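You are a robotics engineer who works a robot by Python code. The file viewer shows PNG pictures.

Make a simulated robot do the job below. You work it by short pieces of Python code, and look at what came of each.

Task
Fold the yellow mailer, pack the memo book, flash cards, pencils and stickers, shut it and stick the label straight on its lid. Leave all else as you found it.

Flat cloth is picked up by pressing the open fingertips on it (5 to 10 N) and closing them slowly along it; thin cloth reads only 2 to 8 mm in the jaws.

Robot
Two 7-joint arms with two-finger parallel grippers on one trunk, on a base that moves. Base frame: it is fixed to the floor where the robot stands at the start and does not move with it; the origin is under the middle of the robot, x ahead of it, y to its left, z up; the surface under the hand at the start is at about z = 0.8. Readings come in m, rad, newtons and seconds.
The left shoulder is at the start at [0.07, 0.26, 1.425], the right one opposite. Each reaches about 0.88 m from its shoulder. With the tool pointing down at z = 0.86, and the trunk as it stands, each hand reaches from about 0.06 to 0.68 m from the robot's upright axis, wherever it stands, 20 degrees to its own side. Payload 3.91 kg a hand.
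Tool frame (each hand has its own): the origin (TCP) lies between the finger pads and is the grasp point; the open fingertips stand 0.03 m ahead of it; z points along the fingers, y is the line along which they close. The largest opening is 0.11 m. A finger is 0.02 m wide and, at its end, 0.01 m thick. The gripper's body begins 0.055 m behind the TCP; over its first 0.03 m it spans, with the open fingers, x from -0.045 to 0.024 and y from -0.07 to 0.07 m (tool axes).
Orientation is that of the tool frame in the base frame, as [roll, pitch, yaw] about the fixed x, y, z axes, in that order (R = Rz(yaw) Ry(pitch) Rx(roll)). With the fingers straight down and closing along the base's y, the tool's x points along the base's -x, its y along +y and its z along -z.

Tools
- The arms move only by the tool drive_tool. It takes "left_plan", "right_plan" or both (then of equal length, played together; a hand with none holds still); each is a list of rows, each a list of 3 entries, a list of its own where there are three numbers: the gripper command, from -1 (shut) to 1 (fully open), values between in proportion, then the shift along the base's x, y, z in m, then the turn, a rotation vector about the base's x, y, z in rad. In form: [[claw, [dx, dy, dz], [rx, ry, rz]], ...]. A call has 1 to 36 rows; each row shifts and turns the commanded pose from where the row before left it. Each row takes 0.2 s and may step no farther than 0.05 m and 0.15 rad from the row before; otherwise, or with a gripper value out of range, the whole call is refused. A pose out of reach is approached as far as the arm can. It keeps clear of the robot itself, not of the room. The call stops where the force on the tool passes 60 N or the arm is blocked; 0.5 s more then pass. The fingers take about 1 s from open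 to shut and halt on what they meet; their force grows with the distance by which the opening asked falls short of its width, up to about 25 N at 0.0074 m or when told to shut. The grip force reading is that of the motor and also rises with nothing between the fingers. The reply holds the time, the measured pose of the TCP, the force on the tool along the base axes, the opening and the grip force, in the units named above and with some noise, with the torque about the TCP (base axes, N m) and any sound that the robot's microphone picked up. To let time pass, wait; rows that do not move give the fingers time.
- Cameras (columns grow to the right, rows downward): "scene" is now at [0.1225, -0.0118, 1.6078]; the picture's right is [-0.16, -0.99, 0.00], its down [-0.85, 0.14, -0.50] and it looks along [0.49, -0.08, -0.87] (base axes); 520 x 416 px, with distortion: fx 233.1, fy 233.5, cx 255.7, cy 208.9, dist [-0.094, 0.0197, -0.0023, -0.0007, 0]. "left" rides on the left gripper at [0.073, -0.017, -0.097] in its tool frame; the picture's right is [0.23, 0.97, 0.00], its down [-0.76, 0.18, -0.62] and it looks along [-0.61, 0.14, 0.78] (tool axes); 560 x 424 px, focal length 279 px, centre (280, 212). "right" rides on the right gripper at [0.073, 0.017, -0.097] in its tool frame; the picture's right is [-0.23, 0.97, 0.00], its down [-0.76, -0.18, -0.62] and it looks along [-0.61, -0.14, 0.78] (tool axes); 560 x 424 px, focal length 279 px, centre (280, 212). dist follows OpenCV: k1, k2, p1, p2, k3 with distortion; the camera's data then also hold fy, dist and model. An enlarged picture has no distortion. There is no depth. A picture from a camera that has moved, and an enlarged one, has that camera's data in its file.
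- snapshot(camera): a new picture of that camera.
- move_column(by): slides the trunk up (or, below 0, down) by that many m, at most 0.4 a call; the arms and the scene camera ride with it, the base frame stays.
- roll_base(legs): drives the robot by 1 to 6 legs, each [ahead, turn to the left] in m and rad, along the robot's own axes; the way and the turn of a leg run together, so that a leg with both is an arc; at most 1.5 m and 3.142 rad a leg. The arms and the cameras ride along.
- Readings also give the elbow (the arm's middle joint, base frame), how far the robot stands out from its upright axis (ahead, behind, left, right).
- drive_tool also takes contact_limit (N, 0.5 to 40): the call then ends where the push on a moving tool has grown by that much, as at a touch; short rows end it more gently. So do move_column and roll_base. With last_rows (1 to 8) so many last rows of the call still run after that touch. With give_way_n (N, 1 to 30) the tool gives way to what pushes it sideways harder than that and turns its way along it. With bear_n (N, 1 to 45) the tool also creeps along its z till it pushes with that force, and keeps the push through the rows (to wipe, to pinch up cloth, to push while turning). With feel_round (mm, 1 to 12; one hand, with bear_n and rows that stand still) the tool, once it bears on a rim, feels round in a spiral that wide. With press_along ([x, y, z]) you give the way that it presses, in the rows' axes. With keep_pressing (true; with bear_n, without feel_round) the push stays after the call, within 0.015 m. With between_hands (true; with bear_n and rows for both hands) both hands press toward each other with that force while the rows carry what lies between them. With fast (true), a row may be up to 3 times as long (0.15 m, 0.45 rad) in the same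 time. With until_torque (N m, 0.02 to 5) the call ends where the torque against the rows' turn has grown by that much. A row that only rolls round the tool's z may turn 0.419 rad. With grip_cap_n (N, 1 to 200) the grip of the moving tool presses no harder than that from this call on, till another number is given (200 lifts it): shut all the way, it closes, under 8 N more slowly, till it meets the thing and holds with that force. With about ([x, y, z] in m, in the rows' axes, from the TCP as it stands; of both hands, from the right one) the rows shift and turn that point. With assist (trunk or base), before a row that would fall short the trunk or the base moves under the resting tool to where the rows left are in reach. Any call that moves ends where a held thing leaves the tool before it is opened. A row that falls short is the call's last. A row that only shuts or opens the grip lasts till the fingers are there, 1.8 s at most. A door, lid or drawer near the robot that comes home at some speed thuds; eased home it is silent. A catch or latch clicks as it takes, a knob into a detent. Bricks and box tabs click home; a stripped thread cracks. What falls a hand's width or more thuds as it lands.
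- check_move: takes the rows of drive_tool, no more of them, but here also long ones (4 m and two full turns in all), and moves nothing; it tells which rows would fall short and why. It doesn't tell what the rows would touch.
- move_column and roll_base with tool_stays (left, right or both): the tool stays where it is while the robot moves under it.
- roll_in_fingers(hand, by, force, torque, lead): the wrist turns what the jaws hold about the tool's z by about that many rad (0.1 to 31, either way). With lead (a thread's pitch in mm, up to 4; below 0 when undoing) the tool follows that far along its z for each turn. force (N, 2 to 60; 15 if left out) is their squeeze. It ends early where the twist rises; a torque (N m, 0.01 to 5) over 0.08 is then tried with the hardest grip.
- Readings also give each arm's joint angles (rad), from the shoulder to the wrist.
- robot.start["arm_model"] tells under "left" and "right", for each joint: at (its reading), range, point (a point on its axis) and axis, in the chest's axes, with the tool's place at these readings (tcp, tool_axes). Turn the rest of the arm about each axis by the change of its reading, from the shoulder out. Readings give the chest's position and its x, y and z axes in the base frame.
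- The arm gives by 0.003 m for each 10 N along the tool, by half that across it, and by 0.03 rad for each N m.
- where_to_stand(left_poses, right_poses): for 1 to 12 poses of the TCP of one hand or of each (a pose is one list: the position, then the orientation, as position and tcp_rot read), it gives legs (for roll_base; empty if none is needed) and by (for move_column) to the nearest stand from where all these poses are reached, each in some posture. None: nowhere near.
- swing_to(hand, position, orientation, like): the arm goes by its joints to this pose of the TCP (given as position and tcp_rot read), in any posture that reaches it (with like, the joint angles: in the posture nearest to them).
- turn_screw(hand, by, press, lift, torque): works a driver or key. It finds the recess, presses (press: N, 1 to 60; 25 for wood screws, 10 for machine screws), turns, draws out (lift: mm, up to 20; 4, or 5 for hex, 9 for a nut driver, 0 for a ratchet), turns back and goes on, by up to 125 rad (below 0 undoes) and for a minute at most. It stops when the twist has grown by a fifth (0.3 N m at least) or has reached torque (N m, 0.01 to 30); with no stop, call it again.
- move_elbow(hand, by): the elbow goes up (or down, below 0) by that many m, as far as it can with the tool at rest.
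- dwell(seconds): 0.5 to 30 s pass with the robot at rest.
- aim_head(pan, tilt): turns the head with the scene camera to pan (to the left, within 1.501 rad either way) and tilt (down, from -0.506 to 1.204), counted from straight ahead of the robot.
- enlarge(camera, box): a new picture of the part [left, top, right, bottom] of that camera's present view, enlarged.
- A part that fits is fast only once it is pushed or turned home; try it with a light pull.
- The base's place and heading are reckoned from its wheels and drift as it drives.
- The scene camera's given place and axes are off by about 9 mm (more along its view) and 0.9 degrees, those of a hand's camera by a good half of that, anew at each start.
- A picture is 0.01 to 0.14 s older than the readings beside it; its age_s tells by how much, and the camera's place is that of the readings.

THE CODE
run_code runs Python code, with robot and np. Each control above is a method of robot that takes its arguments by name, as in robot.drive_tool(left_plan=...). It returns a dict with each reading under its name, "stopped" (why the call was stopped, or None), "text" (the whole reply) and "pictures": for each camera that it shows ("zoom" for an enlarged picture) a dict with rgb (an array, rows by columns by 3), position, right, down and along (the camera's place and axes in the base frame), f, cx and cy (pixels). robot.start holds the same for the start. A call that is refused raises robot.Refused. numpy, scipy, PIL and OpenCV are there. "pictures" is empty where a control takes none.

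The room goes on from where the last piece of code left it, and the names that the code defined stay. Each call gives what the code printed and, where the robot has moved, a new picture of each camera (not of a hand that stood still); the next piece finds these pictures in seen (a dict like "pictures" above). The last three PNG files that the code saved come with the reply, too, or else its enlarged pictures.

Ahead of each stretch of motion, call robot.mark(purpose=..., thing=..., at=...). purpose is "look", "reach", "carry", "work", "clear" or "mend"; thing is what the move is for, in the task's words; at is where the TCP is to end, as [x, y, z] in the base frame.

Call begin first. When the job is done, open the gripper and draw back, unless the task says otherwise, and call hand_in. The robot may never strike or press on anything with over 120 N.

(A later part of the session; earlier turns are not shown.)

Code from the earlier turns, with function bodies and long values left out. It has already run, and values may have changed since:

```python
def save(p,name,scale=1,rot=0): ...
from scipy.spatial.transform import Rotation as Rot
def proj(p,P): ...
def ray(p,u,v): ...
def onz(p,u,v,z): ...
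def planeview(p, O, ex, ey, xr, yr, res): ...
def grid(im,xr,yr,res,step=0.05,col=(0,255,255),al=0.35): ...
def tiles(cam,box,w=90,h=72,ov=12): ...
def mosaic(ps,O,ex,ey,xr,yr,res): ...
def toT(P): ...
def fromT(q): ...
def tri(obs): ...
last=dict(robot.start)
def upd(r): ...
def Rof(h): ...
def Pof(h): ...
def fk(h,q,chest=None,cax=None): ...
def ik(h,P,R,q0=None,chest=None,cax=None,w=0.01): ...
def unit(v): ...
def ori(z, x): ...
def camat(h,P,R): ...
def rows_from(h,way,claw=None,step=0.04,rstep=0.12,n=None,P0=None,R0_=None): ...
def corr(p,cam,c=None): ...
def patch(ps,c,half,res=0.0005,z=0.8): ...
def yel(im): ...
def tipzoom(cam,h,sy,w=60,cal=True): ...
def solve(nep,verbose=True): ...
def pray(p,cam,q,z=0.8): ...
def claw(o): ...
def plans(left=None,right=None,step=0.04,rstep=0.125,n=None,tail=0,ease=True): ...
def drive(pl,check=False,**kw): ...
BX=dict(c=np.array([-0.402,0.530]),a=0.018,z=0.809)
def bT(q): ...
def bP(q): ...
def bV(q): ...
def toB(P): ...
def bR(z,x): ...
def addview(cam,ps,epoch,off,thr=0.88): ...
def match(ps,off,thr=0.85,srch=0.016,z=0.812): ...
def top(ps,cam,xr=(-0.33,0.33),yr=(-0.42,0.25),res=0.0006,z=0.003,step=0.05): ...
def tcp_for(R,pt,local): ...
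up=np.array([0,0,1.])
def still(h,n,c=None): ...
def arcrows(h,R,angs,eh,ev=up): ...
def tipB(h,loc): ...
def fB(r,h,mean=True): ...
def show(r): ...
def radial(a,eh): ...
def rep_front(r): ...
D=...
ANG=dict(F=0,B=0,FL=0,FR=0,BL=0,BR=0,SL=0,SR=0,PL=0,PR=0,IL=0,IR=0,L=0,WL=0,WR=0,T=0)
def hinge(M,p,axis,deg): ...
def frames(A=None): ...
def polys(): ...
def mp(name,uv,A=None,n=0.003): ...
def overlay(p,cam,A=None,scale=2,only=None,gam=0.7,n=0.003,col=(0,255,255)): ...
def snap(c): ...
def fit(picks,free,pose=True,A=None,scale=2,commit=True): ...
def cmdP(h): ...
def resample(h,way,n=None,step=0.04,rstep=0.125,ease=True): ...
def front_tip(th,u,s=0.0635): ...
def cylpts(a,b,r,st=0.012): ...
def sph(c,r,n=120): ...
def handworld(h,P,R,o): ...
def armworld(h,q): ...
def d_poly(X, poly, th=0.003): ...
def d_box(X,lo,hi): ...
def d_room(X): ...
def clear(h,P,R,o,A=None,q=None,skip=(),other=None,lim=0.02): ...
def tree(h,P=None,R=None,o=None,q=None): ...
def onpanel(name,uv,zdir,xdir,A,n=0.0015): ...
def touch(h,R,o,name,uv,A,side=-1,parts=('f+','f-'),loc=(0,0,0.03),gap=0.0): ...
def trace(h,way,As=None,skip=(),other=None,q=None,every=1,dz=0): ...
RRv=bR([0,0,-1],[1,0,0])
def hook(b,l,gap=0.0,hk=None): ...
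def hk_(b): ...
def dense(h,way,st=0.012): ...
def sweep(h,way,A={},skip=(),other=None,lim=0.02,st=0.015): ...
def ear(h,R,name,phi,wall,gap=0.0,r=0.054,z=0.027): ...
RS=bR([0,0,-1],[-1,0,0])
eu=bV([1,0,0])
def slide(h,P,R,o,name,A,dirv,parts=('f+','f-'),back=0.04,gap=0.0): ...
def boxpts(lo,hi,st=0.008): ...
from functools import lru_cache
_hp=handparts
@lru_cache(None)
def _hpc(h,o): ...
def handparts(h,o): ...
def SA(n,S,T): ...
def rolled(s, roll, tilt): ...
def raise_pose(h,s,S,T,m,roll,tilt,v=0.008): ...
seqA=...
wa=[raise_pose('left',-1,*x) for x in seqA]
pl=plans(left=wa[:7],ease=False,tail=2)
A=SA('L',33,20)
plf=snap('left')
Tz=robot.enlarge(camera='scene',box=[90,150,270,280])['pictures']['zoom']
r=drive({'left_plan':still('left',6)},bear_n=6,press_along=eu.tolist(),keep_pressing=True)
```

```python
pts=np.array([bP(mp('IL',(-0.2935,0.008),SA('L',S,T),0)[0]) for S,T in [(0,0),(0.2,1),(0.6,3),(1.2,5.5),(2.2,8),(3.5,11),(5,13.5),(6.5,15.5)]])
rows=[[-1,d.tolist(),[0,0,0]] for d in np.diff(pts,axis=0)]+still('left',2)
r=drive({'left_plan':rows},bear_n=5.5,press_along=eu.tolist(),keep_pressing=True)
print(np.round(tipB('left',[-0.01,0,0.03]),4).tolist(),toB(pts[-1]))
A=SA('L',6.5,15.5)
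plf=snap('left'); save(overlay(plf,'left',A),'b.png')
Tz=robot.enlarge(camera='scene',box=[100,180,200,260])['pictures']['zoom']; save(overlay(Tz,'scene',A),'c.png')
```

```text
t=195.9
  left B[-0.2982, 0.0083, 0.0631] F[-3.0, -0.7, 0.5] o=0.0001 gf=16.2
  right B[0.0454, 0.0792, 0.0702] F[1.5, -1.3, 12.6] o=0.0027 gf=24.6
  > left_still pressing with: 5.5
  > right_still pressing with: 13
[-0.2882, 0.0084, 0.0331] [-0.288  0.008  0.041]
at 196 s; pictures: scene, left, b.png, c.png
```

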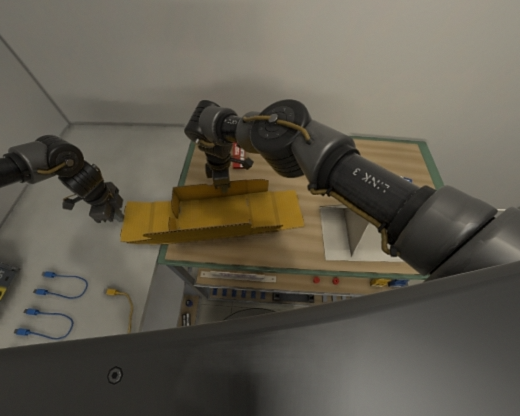

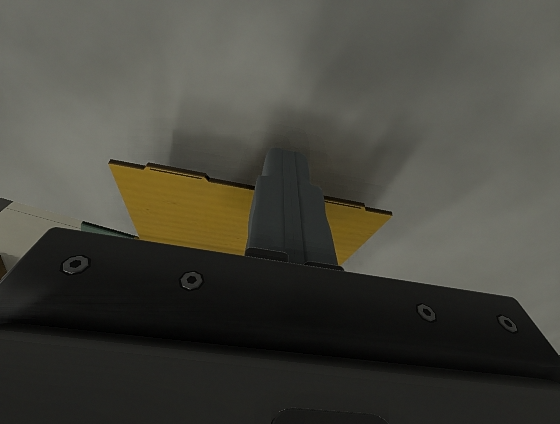

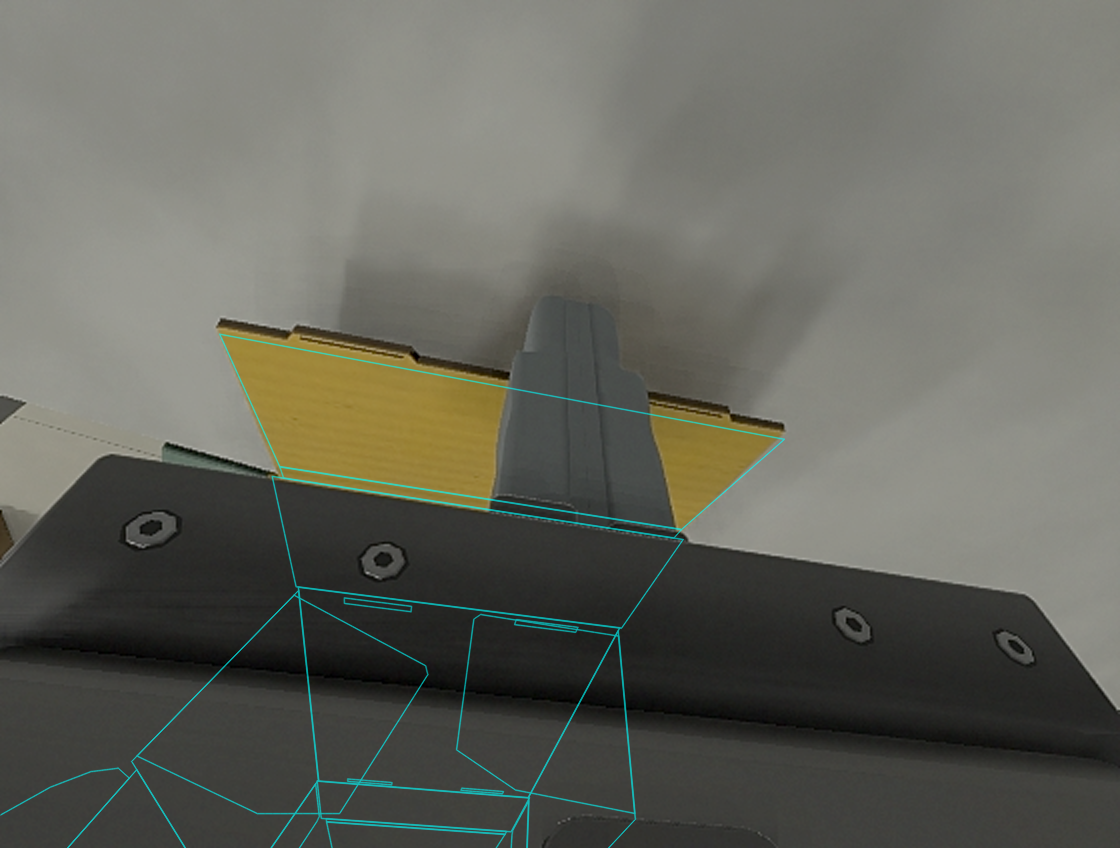

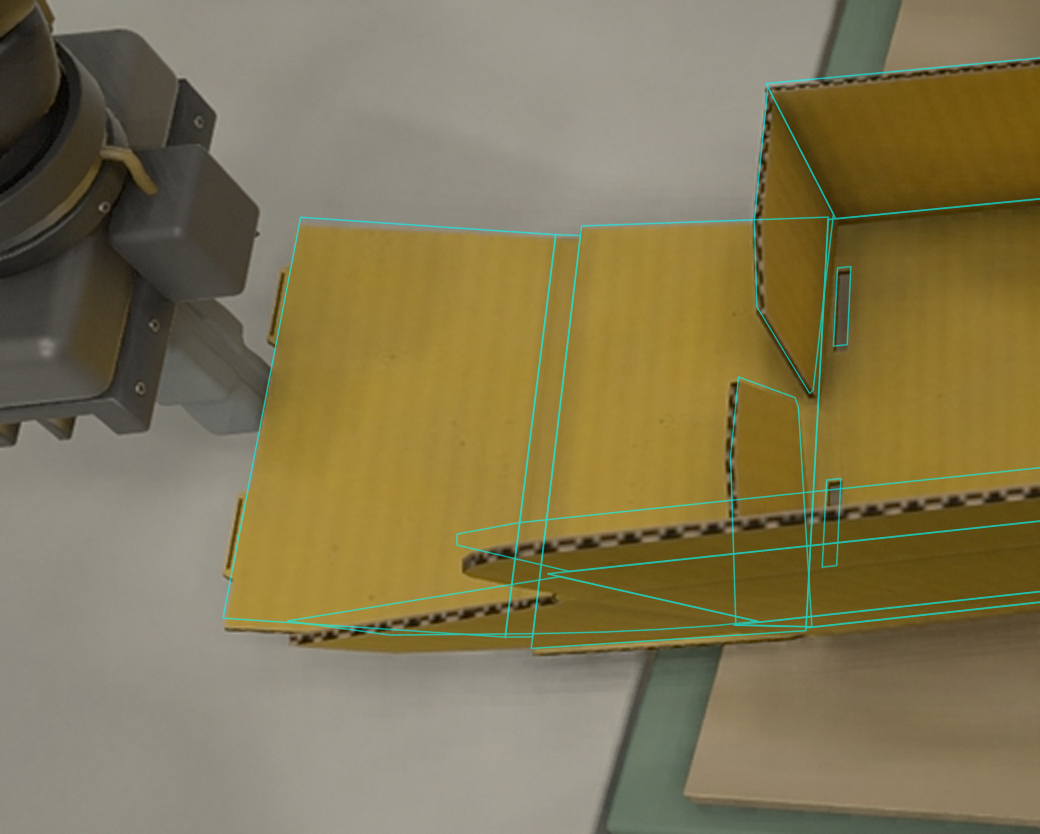

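```python
def raise_pose(h,s,S,T,m,roll,tilt,v=0.008):
    n='L' if s<0 else 'R'; A=SA(n,S,T); R=rolled(s,roll,tilt)
    c=mp('I'+n,(s*0.2935,v),A,0)[0]
    P=tcp_for(R,bP(c+[s*0.01,0,-m]),[0,0,0.03])
    return slide(h,P,R,0,'I'+n,A,-s*eu),R,-1,1
seqA=[(8,19,.008,0,0),(12,22,.008,0,0),(18,23,.008,0,0),(25,23,.008,0,0),(33,22,.0095,0,0),(41,20,.012,10,0),(49,18,.015,23,0),(57,16,.018,37,0),(65,15,.02,51,0),(73,15,.02,65,0),(80,15,.02,78,0),(85,15,.02,86,0),(88,15,.02,90,0)]
wa=[raise_pose('left',-1,*x) for x in seqA]
robot.mark(purpose='work',thing='left side wall of the yellow mailer',at=wa[-1][0].tolist())
r=drive(plans(left=wa,ease=False,tail=2),check=True)
A=SA('L',88,15)
plf=snap('left'); save(overlay(plf,'left',A),'b.png')
Tz=robot.enlarge(camera='scene',box=[110,150,250,262])['pictures']['zoom']; save(overlay(Tz,'scene',A),'c.png')
```

```text
t=200.2
  left B[-0.1237, 0.0071, 0.1812] F[-1.0, 0.3, 0.5] o=0.0001 gf=16.4
  right B[0.0455, 0.0793, 0.0701] F[1.1, -1.7, 12.8] o=0.0023 gf=24.9
  > right_still pressing with: 13
at 200 s; pictures: scene, left, b.png, c.png
```

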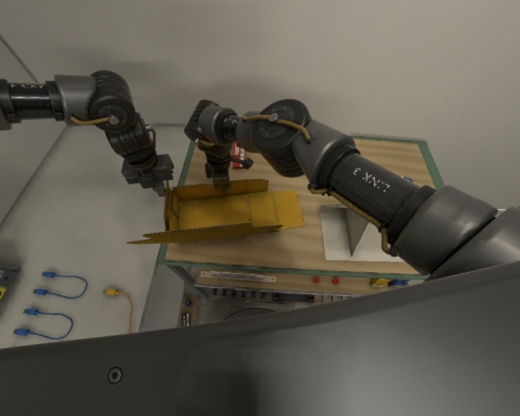

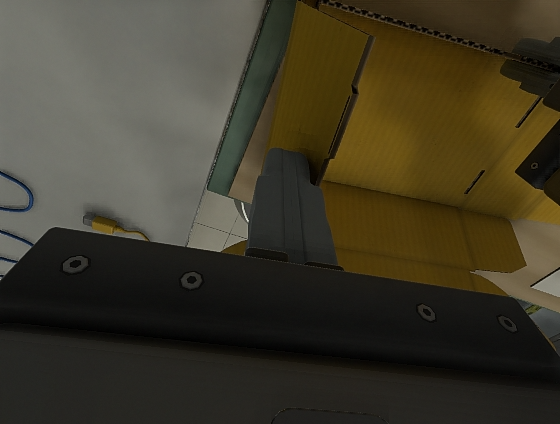

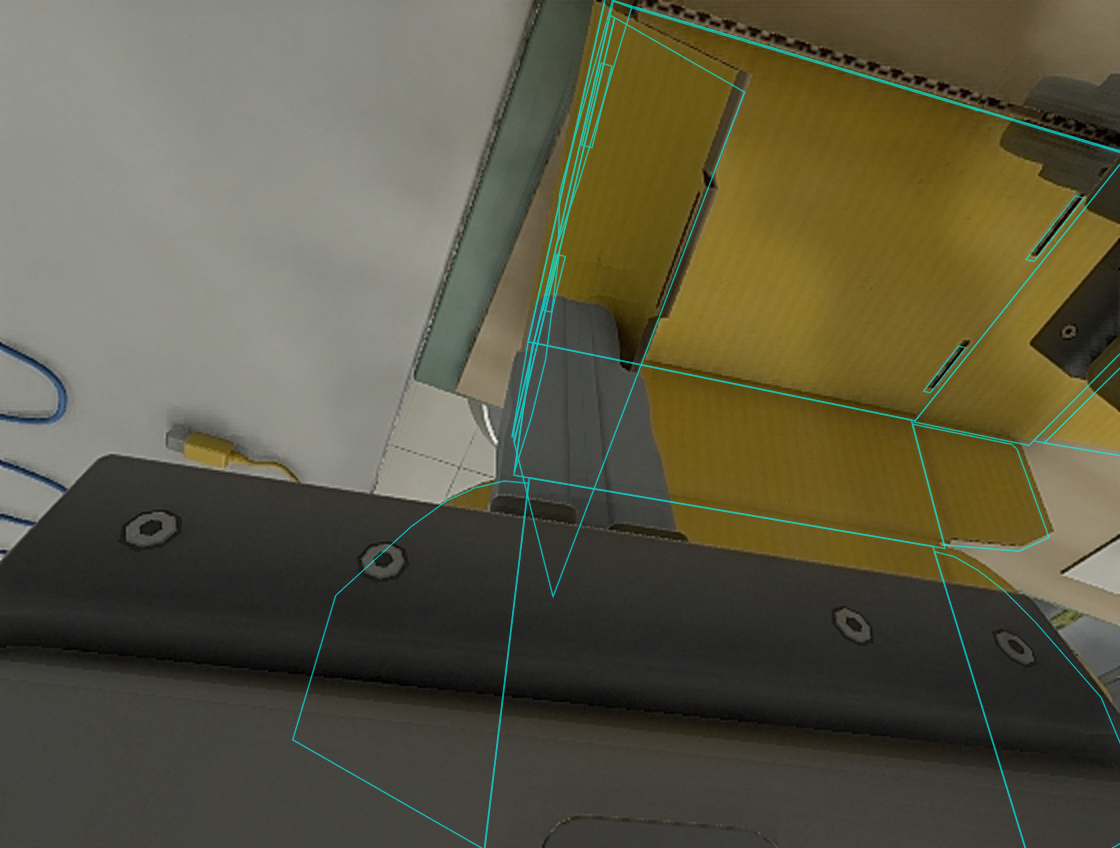

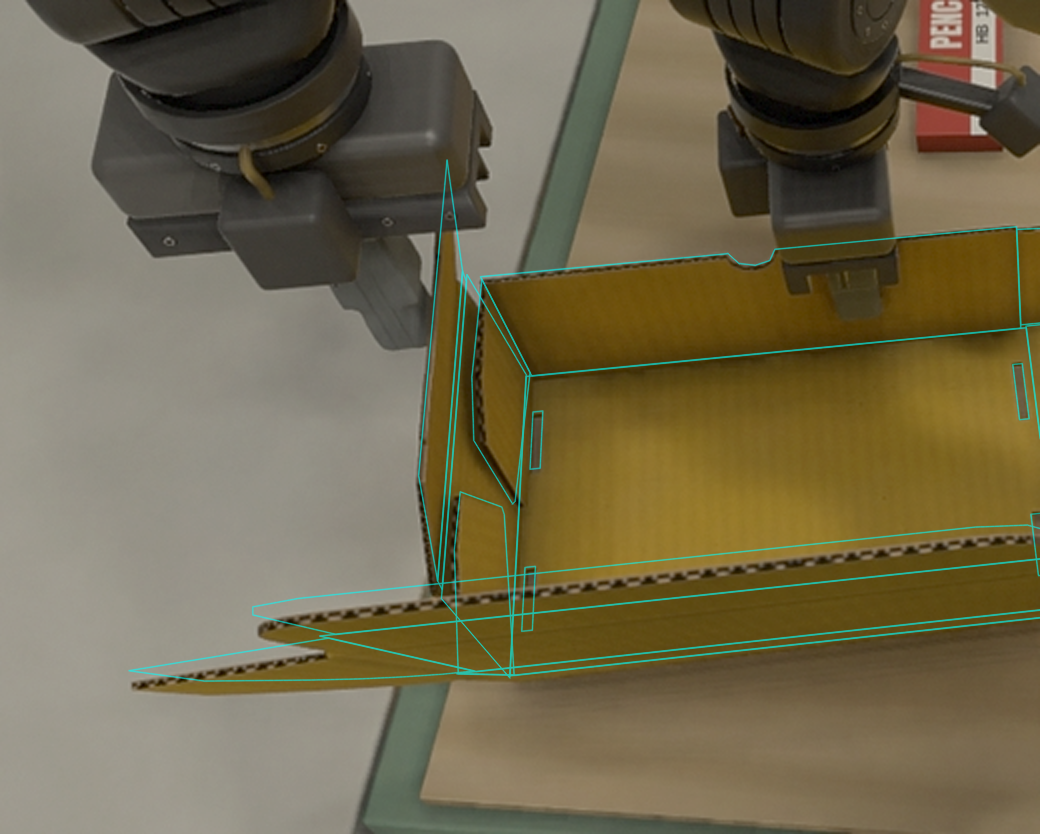

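```python
ANG['B']=66.5
def roll_pose(h,s,T,tilt,sc,o=None,S=90,v=0.008,gap=0.0005):
    n='L' if s<0 else 'R'; A=SA(n,S,T); R=rolled(s,90,tilt)
    sg=np.sign((-s*eu)@R[:,1]); fin,fout=('f+','f-') if sg>0 else ('f-','f+')
    u2=D['us']+D['Ho']+D['sp']; oo=0.06 if o is None else o
    for it in range(1 if o is not None else 4):
        oo=round(oo,3)
        P=touch(h,R,oo,'I'+n,(s*(u2+sc),v),A,parts=(fin,),loc=(0,sg*(oo/2+np.interp(T,[55,110],[0.01,0.0])),0.03))
        if o is None:
            M=frames(A)['S'+n]; pad=toB(P+R@np.array([0,-sg*oo/2,0.03])); d=-((pad-M[:3,3])@M[:3,:3])[2]-gap
            do=-d/np.cos(np.radians(tilt))
            if it<3: oo+=do
            else: P=P-sg*R[:,1]*do/2; oo+=do
    return P,R,claw(oo),1
seqC=[(24,3,.063,0.008,91),(34,8,.062,0.026,92),(44,13,.061,0.044,92),(54,18,.06,0.060,92),(63,22,.06,0.071,92),(72,25,.06,0.077,91.5),(81,25,.06,None,91),(90,25,.06,None,90.5),(97,24,.06,None,90.5)]
wc=[roll_pose('left',-1,T,t,sc,o,S) for T,t,sc,o,S in seqC]
for x,w in zip(seqC,wc):
    o=(w[2]+1)*0.055; print(x[0],'o %.4f'%o,'inner',toB(w[0]+w[1]@[0,o/2,0.03])[[0,2]],'outer',toB(w[0]+w[1]@[0,-o/2,0.03])[[0,2]])
trace('left',wc,[SA('L',x[4],x[0]) for x in seqC],skip=('IL','SL','PL'),other=tree('right'),every=2)
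```

```text
24 o 0.0080 inner [-0.106  0.152] outer [-0.114  0.152]
34 o 0.0260 inner [-0.094  0.145] outer [-0.119  0.141]
44 o 0.0440 inner [-0.085  0.136] outer [-0.128  0.126]
54 o 0.0600 inner [-0.078  0.127] outer [-0.135  0.108]
63 o 0.0710 inner [-0.071  0.118] outer [-0.137  0.092]
72 o 0.0770 inner [-0.066  0.111] outer [-0.136  0.079]
81 o 0.0695 inner [-0.062  0.103] outer [-0.125  0.074]
90 o 0.0730 inner [-0.06   0.095] outer [-0.126  0.064]
97 o 0.0741 inner [-0.059  0.087] outer [-0.126  0.057]
0 [ 1.69  0.43 -2.01  1.73 -1.12  0.07 -0.31] err 0.000 elb [-0.73  0.34  1.35] []
2 [ 1.62  0.54 -1.98  1.72 -0.98  0.08 -0.42] err 0.000 elb [-0.76  0.32  1.32] []
4 [ 1.52  0.62 -1.96  1.68 -0.83  0.12 -0.54] err 0.000 elb [-0.78  0.3   1.29] []
6 [ 1.47  0.62 -1.96  1.65 -0.77  0.13 -0.58] err 0.000 elb [-0.78  0.3   1.27] [(0, 'f-', 'FL')]
8 [ 1.44  0.59 -1.97  1.62 -0.76  0.11 -0.59] err 0.000 elb [-0.78  0.3   1.26] [(0, 'f-', 'FL')]
at 200 s; pictures: none, as the robot has not moved
```

```python
wc2=[(w[0],w[1],w[2],2) for w in wc]
r=drive(plans(left=wc2,ease=False,tail=2),check=True)
A=SA('L',90.5,97)
plf=snap('left'); save(overlay(plf,'left',A),'b.png')
Tz=robot.enlarge(camera='scene',box=[130,160,250,256])['pictures']['zoom']; save(overlay(Tz,'scene',A),'c.png')
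```

```text
t=204.3
  left B[-0.1095, 0.009, 0.1113] F[-12.5, -3.0, 24.7] o=0.0735 gf=0.4
  right B[0.045, 0.079, 0.0696] F[1.3, 3.7, 12.5] o=0.0022 gf=24.9
  > right_still pressing with: 13
at 204 s; pictures: scene, left, b.png, c.png
```

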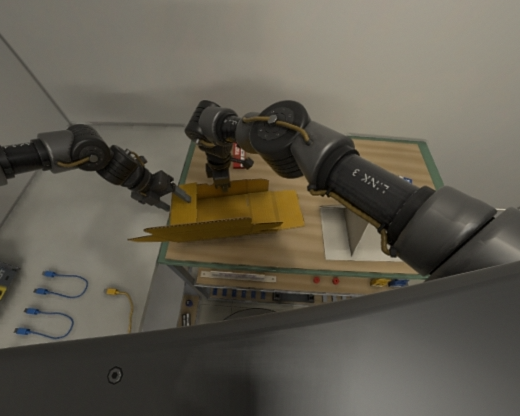

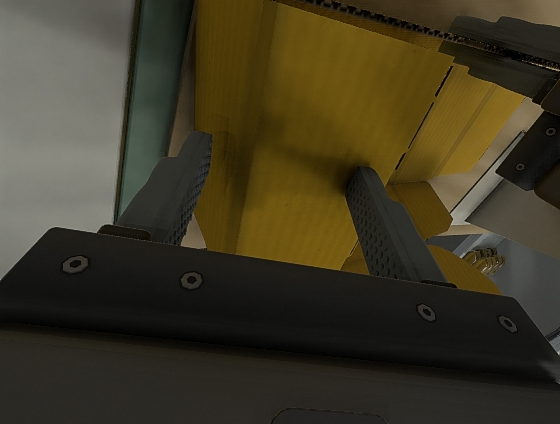

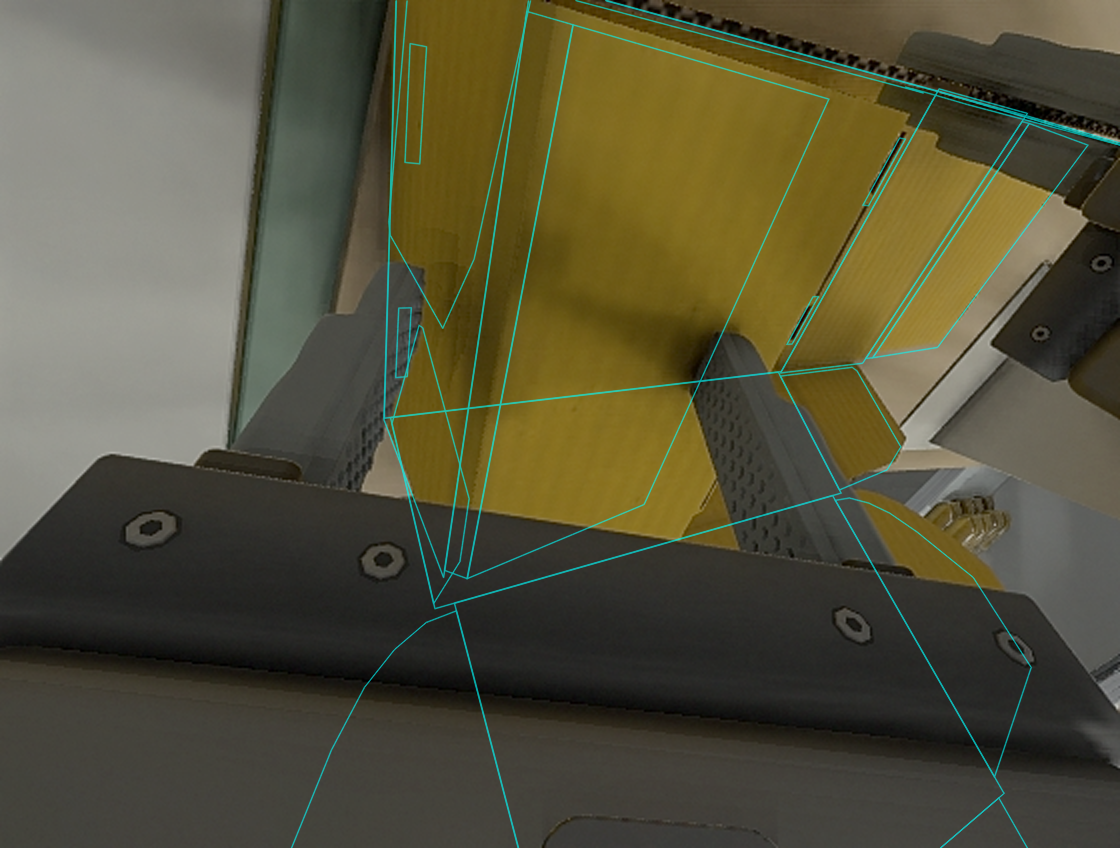

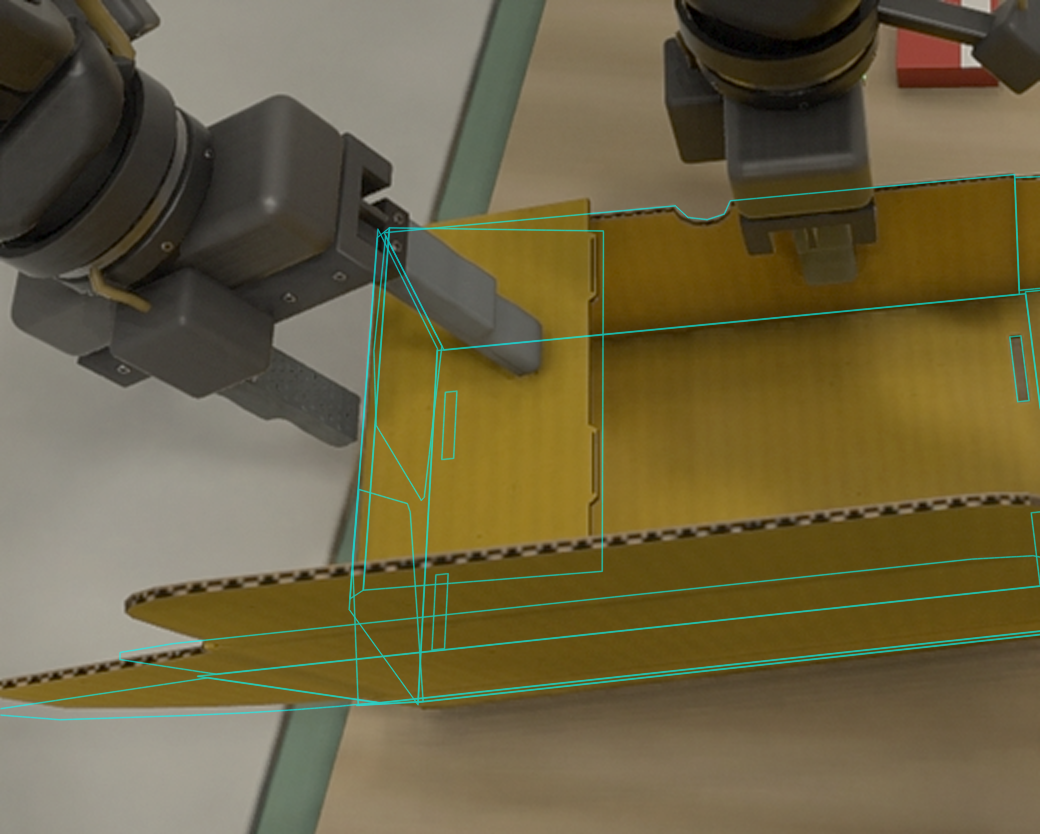

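```python
w=roll_pose('left',-1,72,25,.06,None,90.5)
robot.mark(purpose='mend',thing='left side wall of the yellow mailer',at=w[0].tolist())
r=drive(plans(left=[(w[0],w[1],w[2],4)],ease=False,tail=3))
A=SA('L',90.5,72)
Tz=robot.enlarge(camera='scene',box=[120,160,320,280])['pictures']['zoom']; save(overlay(Tz,'scene',{**A,'B':69}),'c.png')
plf=snap('left'); save(overlay(plf,'left',{**A,'B':69}),'b.png')
```

```text
t=205.8
  left B[-0.109, 0.0078, 0.1212] F[-0.7, -0.3, 0.8] o=0.0639 gf=0.0
  right B[0.045, 0.0791, 0.0695] F[0.9, -1.7, 12.8] o=0.0027 gf=24.7
  > right_still pressing with: 13
at 206 s; pictures: scene, left, c.png, b.png
```

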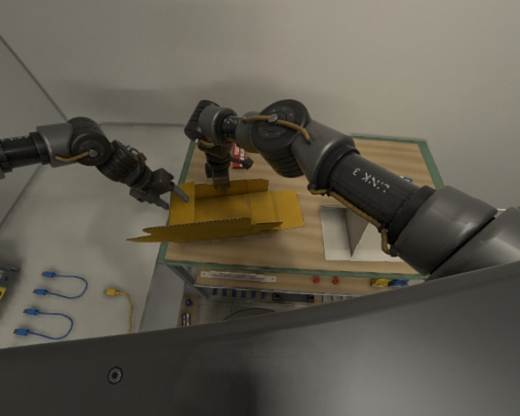

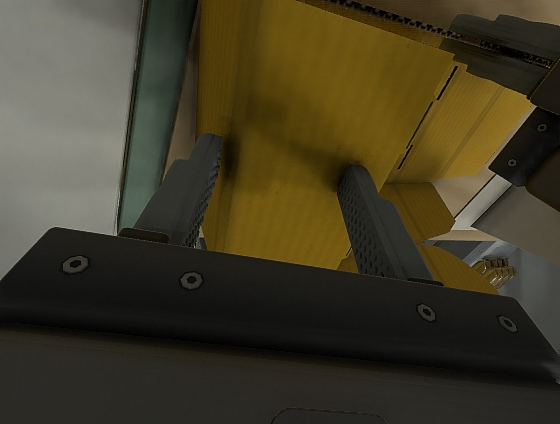

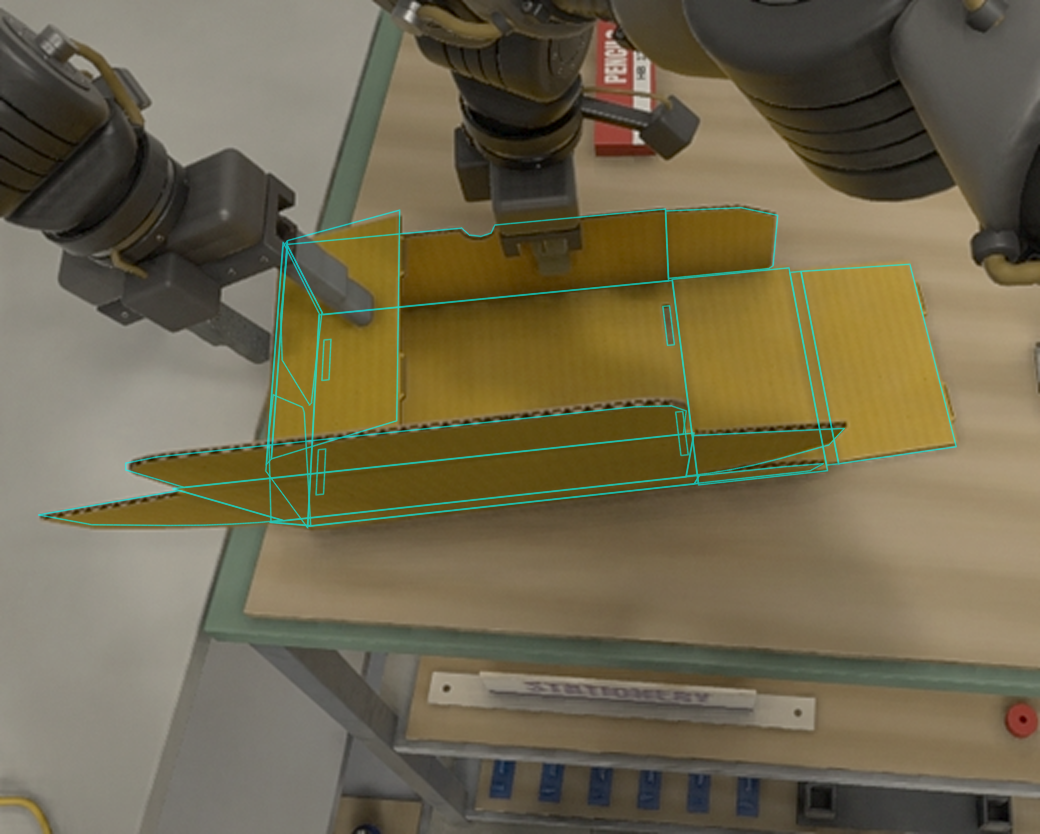

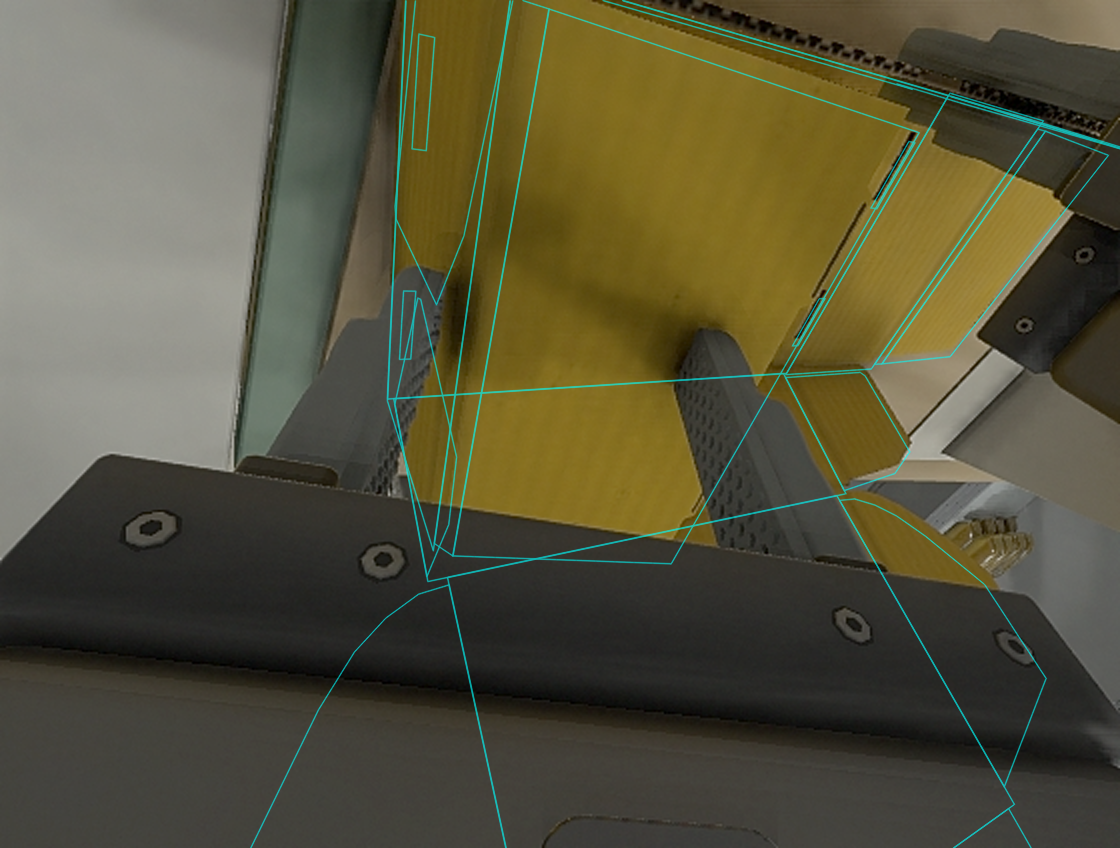

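```python
ANG.update(SA('L',90.5,72)); ANG.update(B=69,FL=90)
def wingpose(B,out=0.0,L=3.5): return onpanel('WR',(0.168,-0.1615-0.121-out),[0,1,0],[1,0,0],{'B':B,'L':L})
Pw,Rw=wingpose(69); Pw2,_=wingpose(69,0.055)
P=Pof('right')
wr=[(P+0.06*up,RRv,claw(0.05)),(bP([0.17,0.0,0.24]),RRv,claw(0.05)),(bP([0.175,-0.1,0.275]),Rw),(Pw2,Rw),(Pw,Rw,claw(0.04),2)]
sweep('right',wr,A={'F':80},other=tree('left'),lim=0.03)
for B in (69,78,88): print(B,clear('right',*wingpose(B),0.003,{'B':B},skip=('WR',),other=tree('left'),lim=0.03))
print(robot.check_move(**plans(right=wr))['text'])
```

```text
right ik 0.008 q [ 2.13 -0.37 -2.54  2.39 -0.57 -0.47  2.4 ] [(0, 'f-', 'F', 'seg0'), (15, 'body', 'T', 'seg4'), (18, 'f+', 'F', 'seg0')]
69 [(15, 'body', 'T')]
78 [(15, 'body', 'T')]
88 [(15, 'body', 'T')]
every row is in reach
at 206 s; pictures: scene
```

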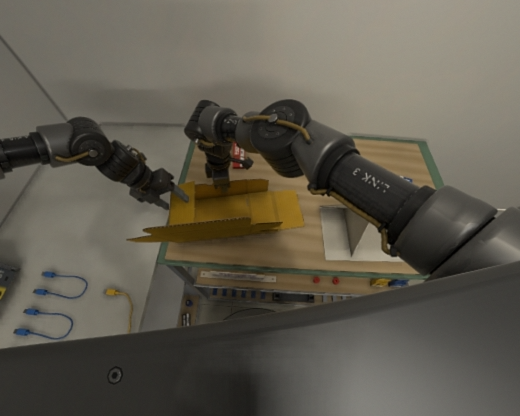

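```python
Pw=bP([0.168,-0.140,0.192]); Pu=bP([0.168,-0.0815,0.200])
robot.mark(purpose='mend',thing='back wall of the yellow mailer',at=Pu.tolist())
r=drive({'right_plan':still('right',1,claw(0.05))})
P=Pof('right')
wr=[(P+0.06*up,RRv,claw(0.05)),(bP([0.17,0.0,0.235]),RRv),(bP([0.172,-0.09,0.262]),RRv),(Pw+0.06*up,RRv),(Pw,RRv,claw(0.045),2)]
sweep('right',wr,A={'F':80},other=tree('left'),lim=0.03)
r=drive(plans(right=wr),check=True)
pr=snap('right'); save(overlay(pr,'right',{'F':80}),'a.png')
Tz=robot.enlarge(camera='scene',box=[120,160,320,280])['pictures']['zoom']; save(overlay(Tz,'scene',{'F':80}),'c.png')
print(toT(last['right_elbow']),last['right_joint angles'])
```

```text
t=206.8
  left B[-0.1094, 0.0078, 0.1208] F[-0.1, -0.4, 1.6] o=0.0639 gf=0.3
  right B[0.0448, 0.0784, 0.0646] F[0.7, -0.3, 3.8] o=0.0502 gf=0.1
right ik 0.000 q [ 1.58  0.2  -1.78  2.22 -1.4  -0.12  2.03] [(7, 'f-', 'F', 'seg0'), (12, 'f+', 'WR', 'seg4'), (15, 'body', 'T', 'seg4'), (16, 'f-', 'WR', 'seg4')]
t=209.9
  left B[-0.1093, 0.0076, 0.121] F[1.0, -0.9, 1.4] o=0.0639 gf=0.3
  right B[0.1685, -0.1409, 0.1921] F[0.9, -0.0, 0.2] o=0.0451 gf=0.1
[-0.055  0.484  1.359] [1.717, 0.162, -1.972, 2.224, -1.178, -0.108, 2.044]
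at 210 s; pictures: scene, right, a.png, c.png
```

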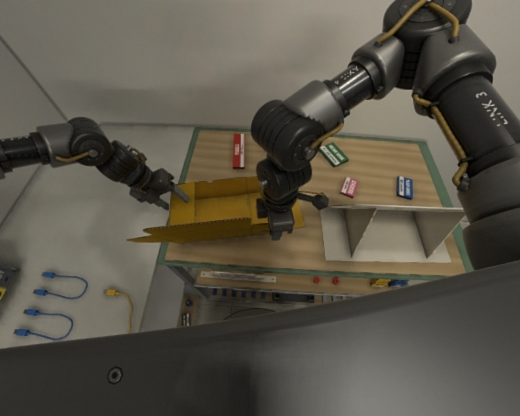

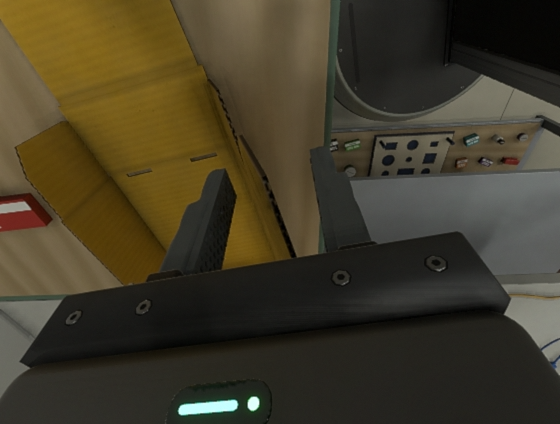

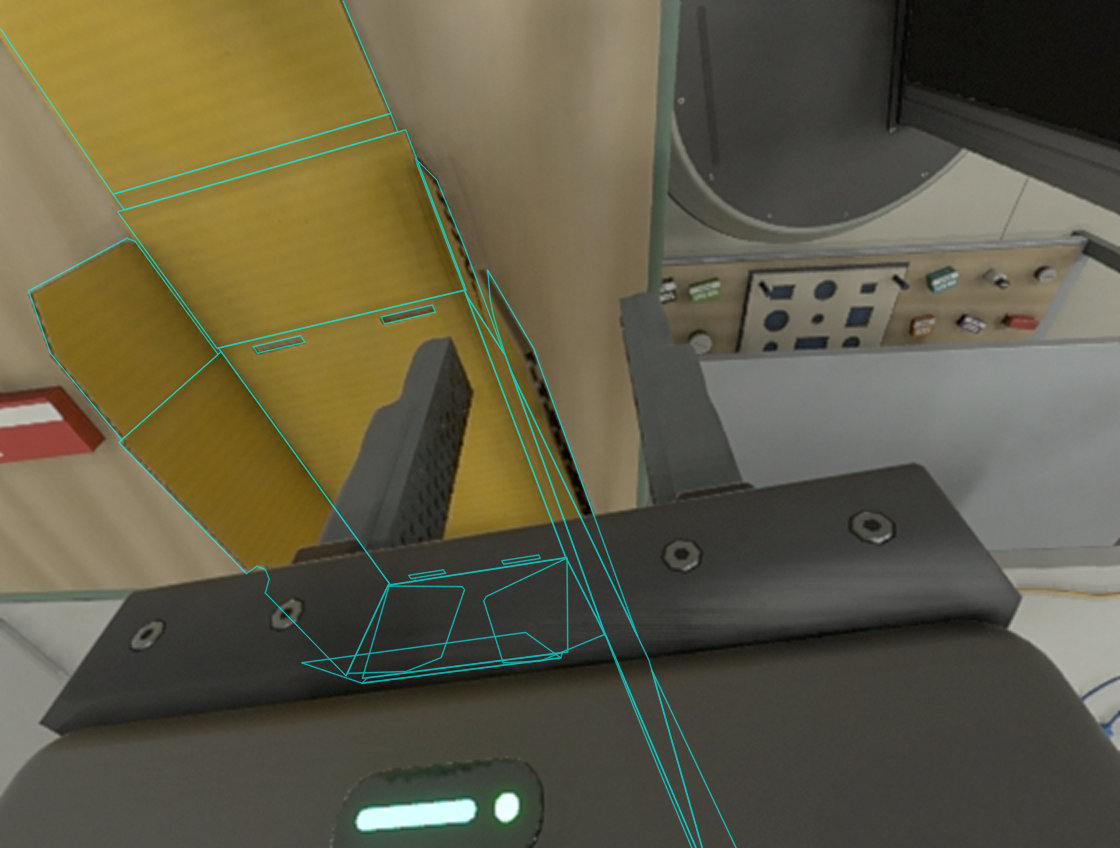

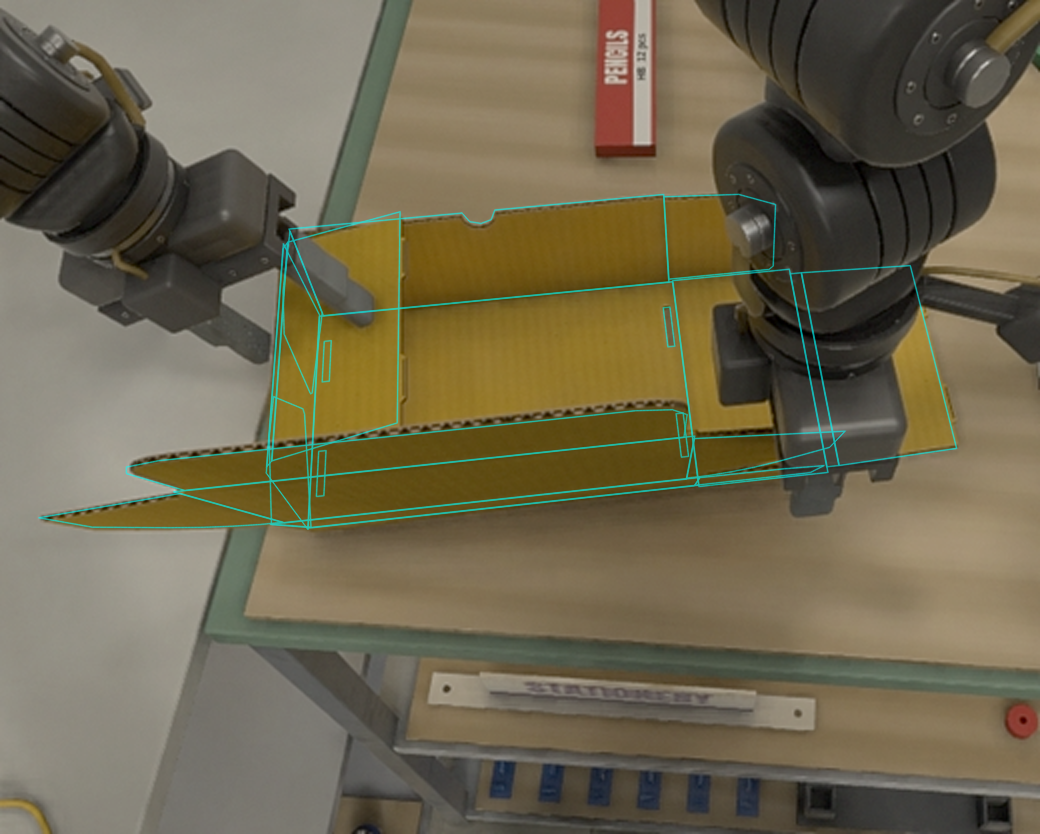

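```python
ANG['F']=80
r=drive(plans(right=[(bP([0.168,-0.11,0.198]),RRv,claw(0.025),3),(Pu,RRv,claw(0.010),3)],ease=False))
r=drive({'right_plan':still('right',1,-1)})
ANG['B']=88
robot.mark(purpose='work',thing='left side wall of the yellow mailer',at=bP([-0.119,0.008,0.057]).tolist())
wd=[roll_pose('left',-1,T,t,.06,None,90.5) for T,t in [(80,25),(88,25),(96,24),(104,23),(112,21)]]
r=drive(plans(left=wd,ease=False,tail=2),contact_limit=9)
A=SA('L',90.5,112)
plf=snap('left'); save(overlay(plf,'left',A),'b.png'); pr=snap('right'); save(overlay(pr,'right',A),'a.png')
```

```text
t=211.5
  left B[-0.1091, 0.0077, 0.1208] F[-0.8, 0.4, 1.3] o=0.0639 gf=0.4
  right B[0.1668, -0.0803, 0.1987] F[-0.3, -0.4, 0.1] o=0.0101 gf=0.2
t=212.1
  left B[-0.1091, 0.0077, 0.1208] F[-0.4, -0.1, 1.3] o=0.0639 gf=0.0
  right B[0.1668, -0.0804, 0.1988] F[0.2, -0.1, 0.1] o=0.0028 gf=25.1
t=214.2
  left B[-0.1026, 0.0086, 0.0872] F[0.3, -0.5, 2.1] o=0.0721 gf=0.2
  right B[0.1668, -0.0805, 0.1988] F[0.5, 0.1, 0.8] o=0.0028 gf=25.0
at 214 s; pictures: scene, right, left, b.png, a.png
```

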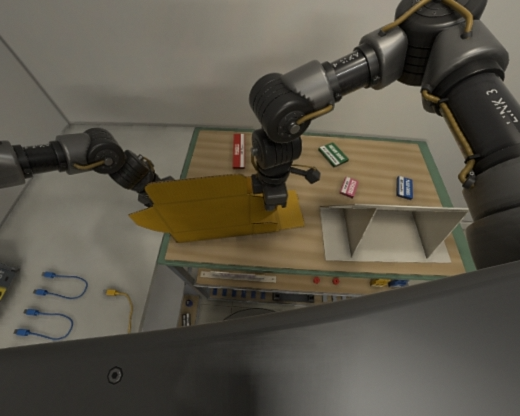

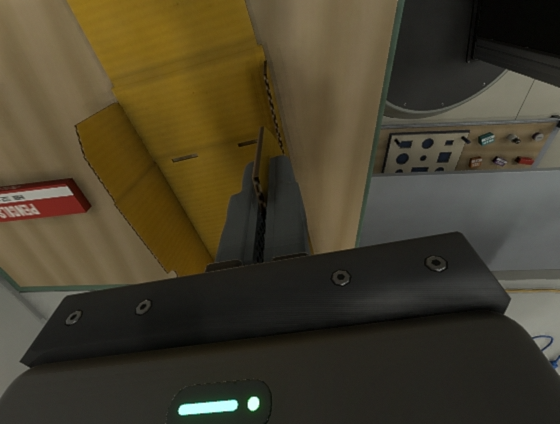

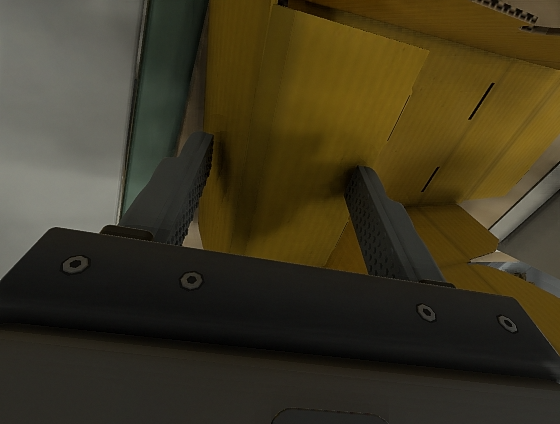

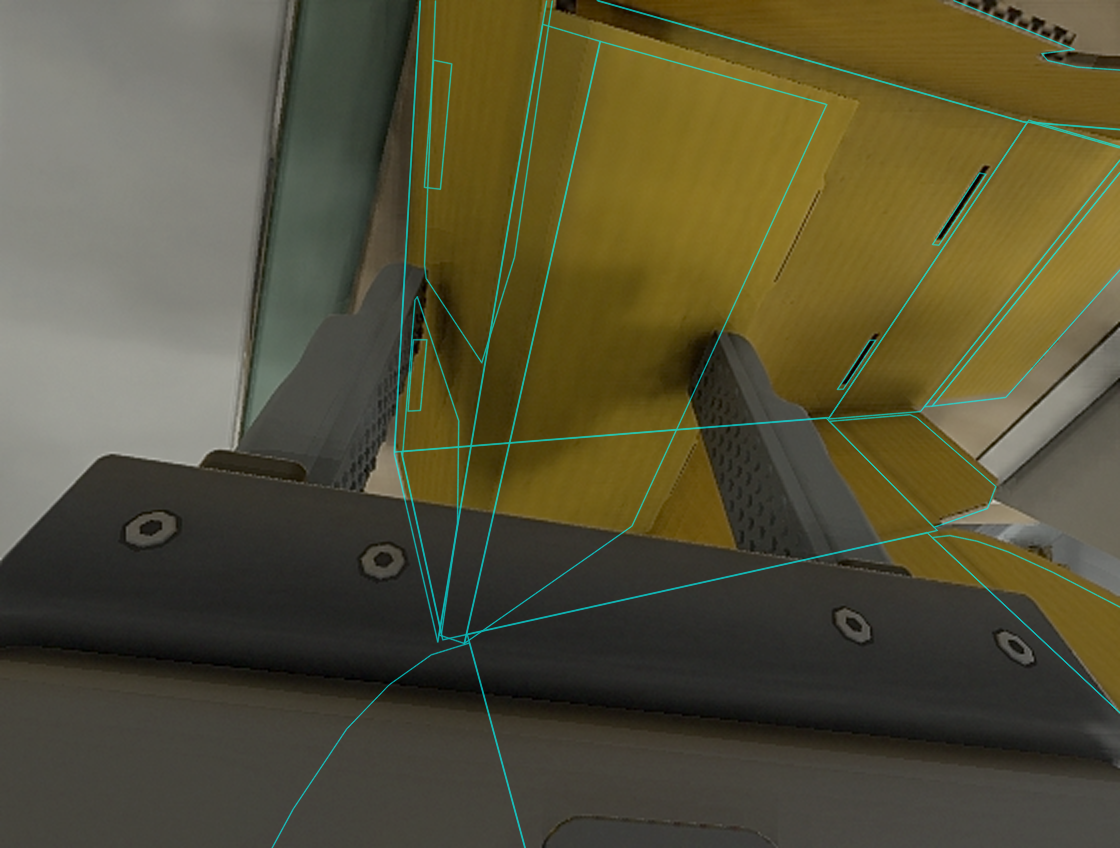

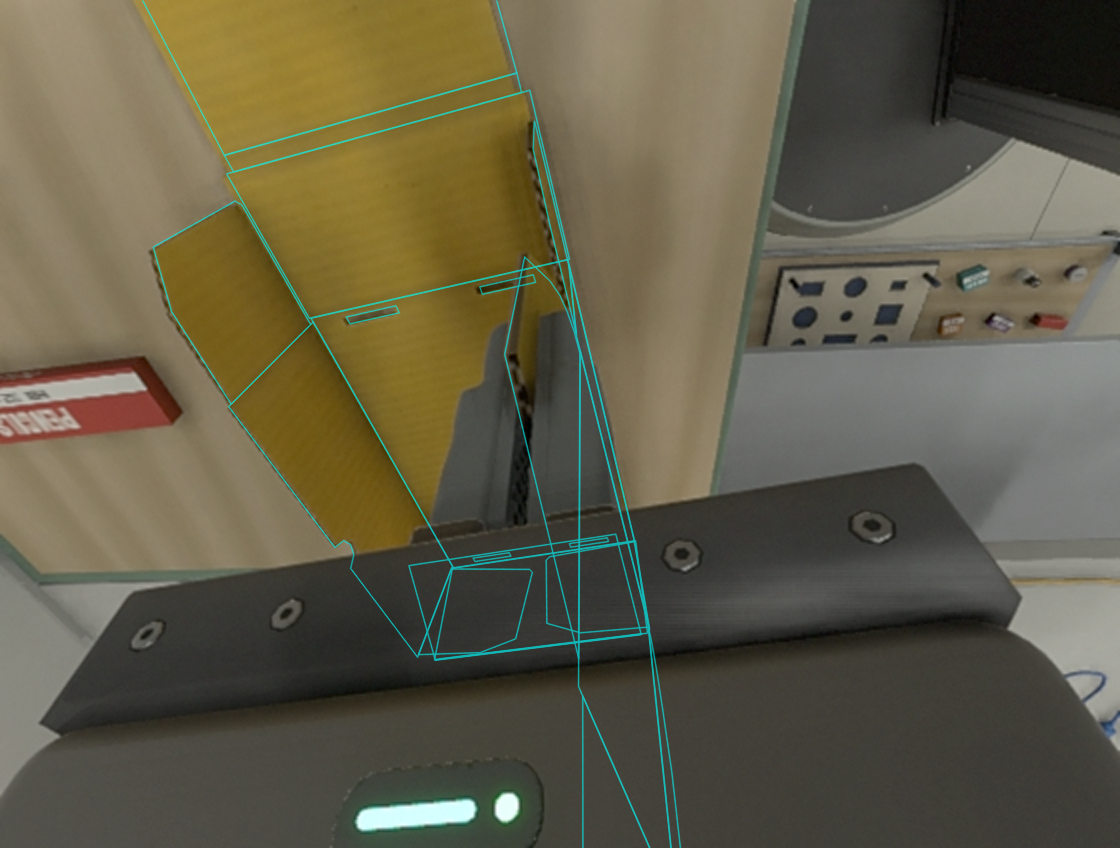

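```python
wd=[roll_pose('left',-1,T,t,.06,None,90.5) for T,t in [(120,19),(128,16),(136,13),(144,10),(152,7),(160,4.5),(167,2.5)]]
print([round((w[2]+1)*0.055,4) for w in wd])
r=drive(plans(left=[(w[0],w[1],w[2],2) for w in wd],ease=False,tail=3),contact_limit=12)
A=SA('L',90.5,167)
plf=snap('left'); save(overlay(plf,'left',A),'b.png')
```

```text
[0.0678, 0.0624, 0.0563, 0.0496, 0.0424, 0.0349, 0.0279]
t=217.3 STOP: stopped in row 13 (left hand): the force on the tool changed by as much as was asked; the commanded pose now lies on the row's line, as far along as t
  left B[-0.1088, 0.0074, 0.0653] F[-1.9, -0.8, 3.4] o=0.0361 gf=17.0
  right B[0.1666, -0.0823, 0.1987] F[1.3, -0.4, -0.1] o=0.0028 gf=24.1
at 217 s; pictures: scene, left, b.png
```

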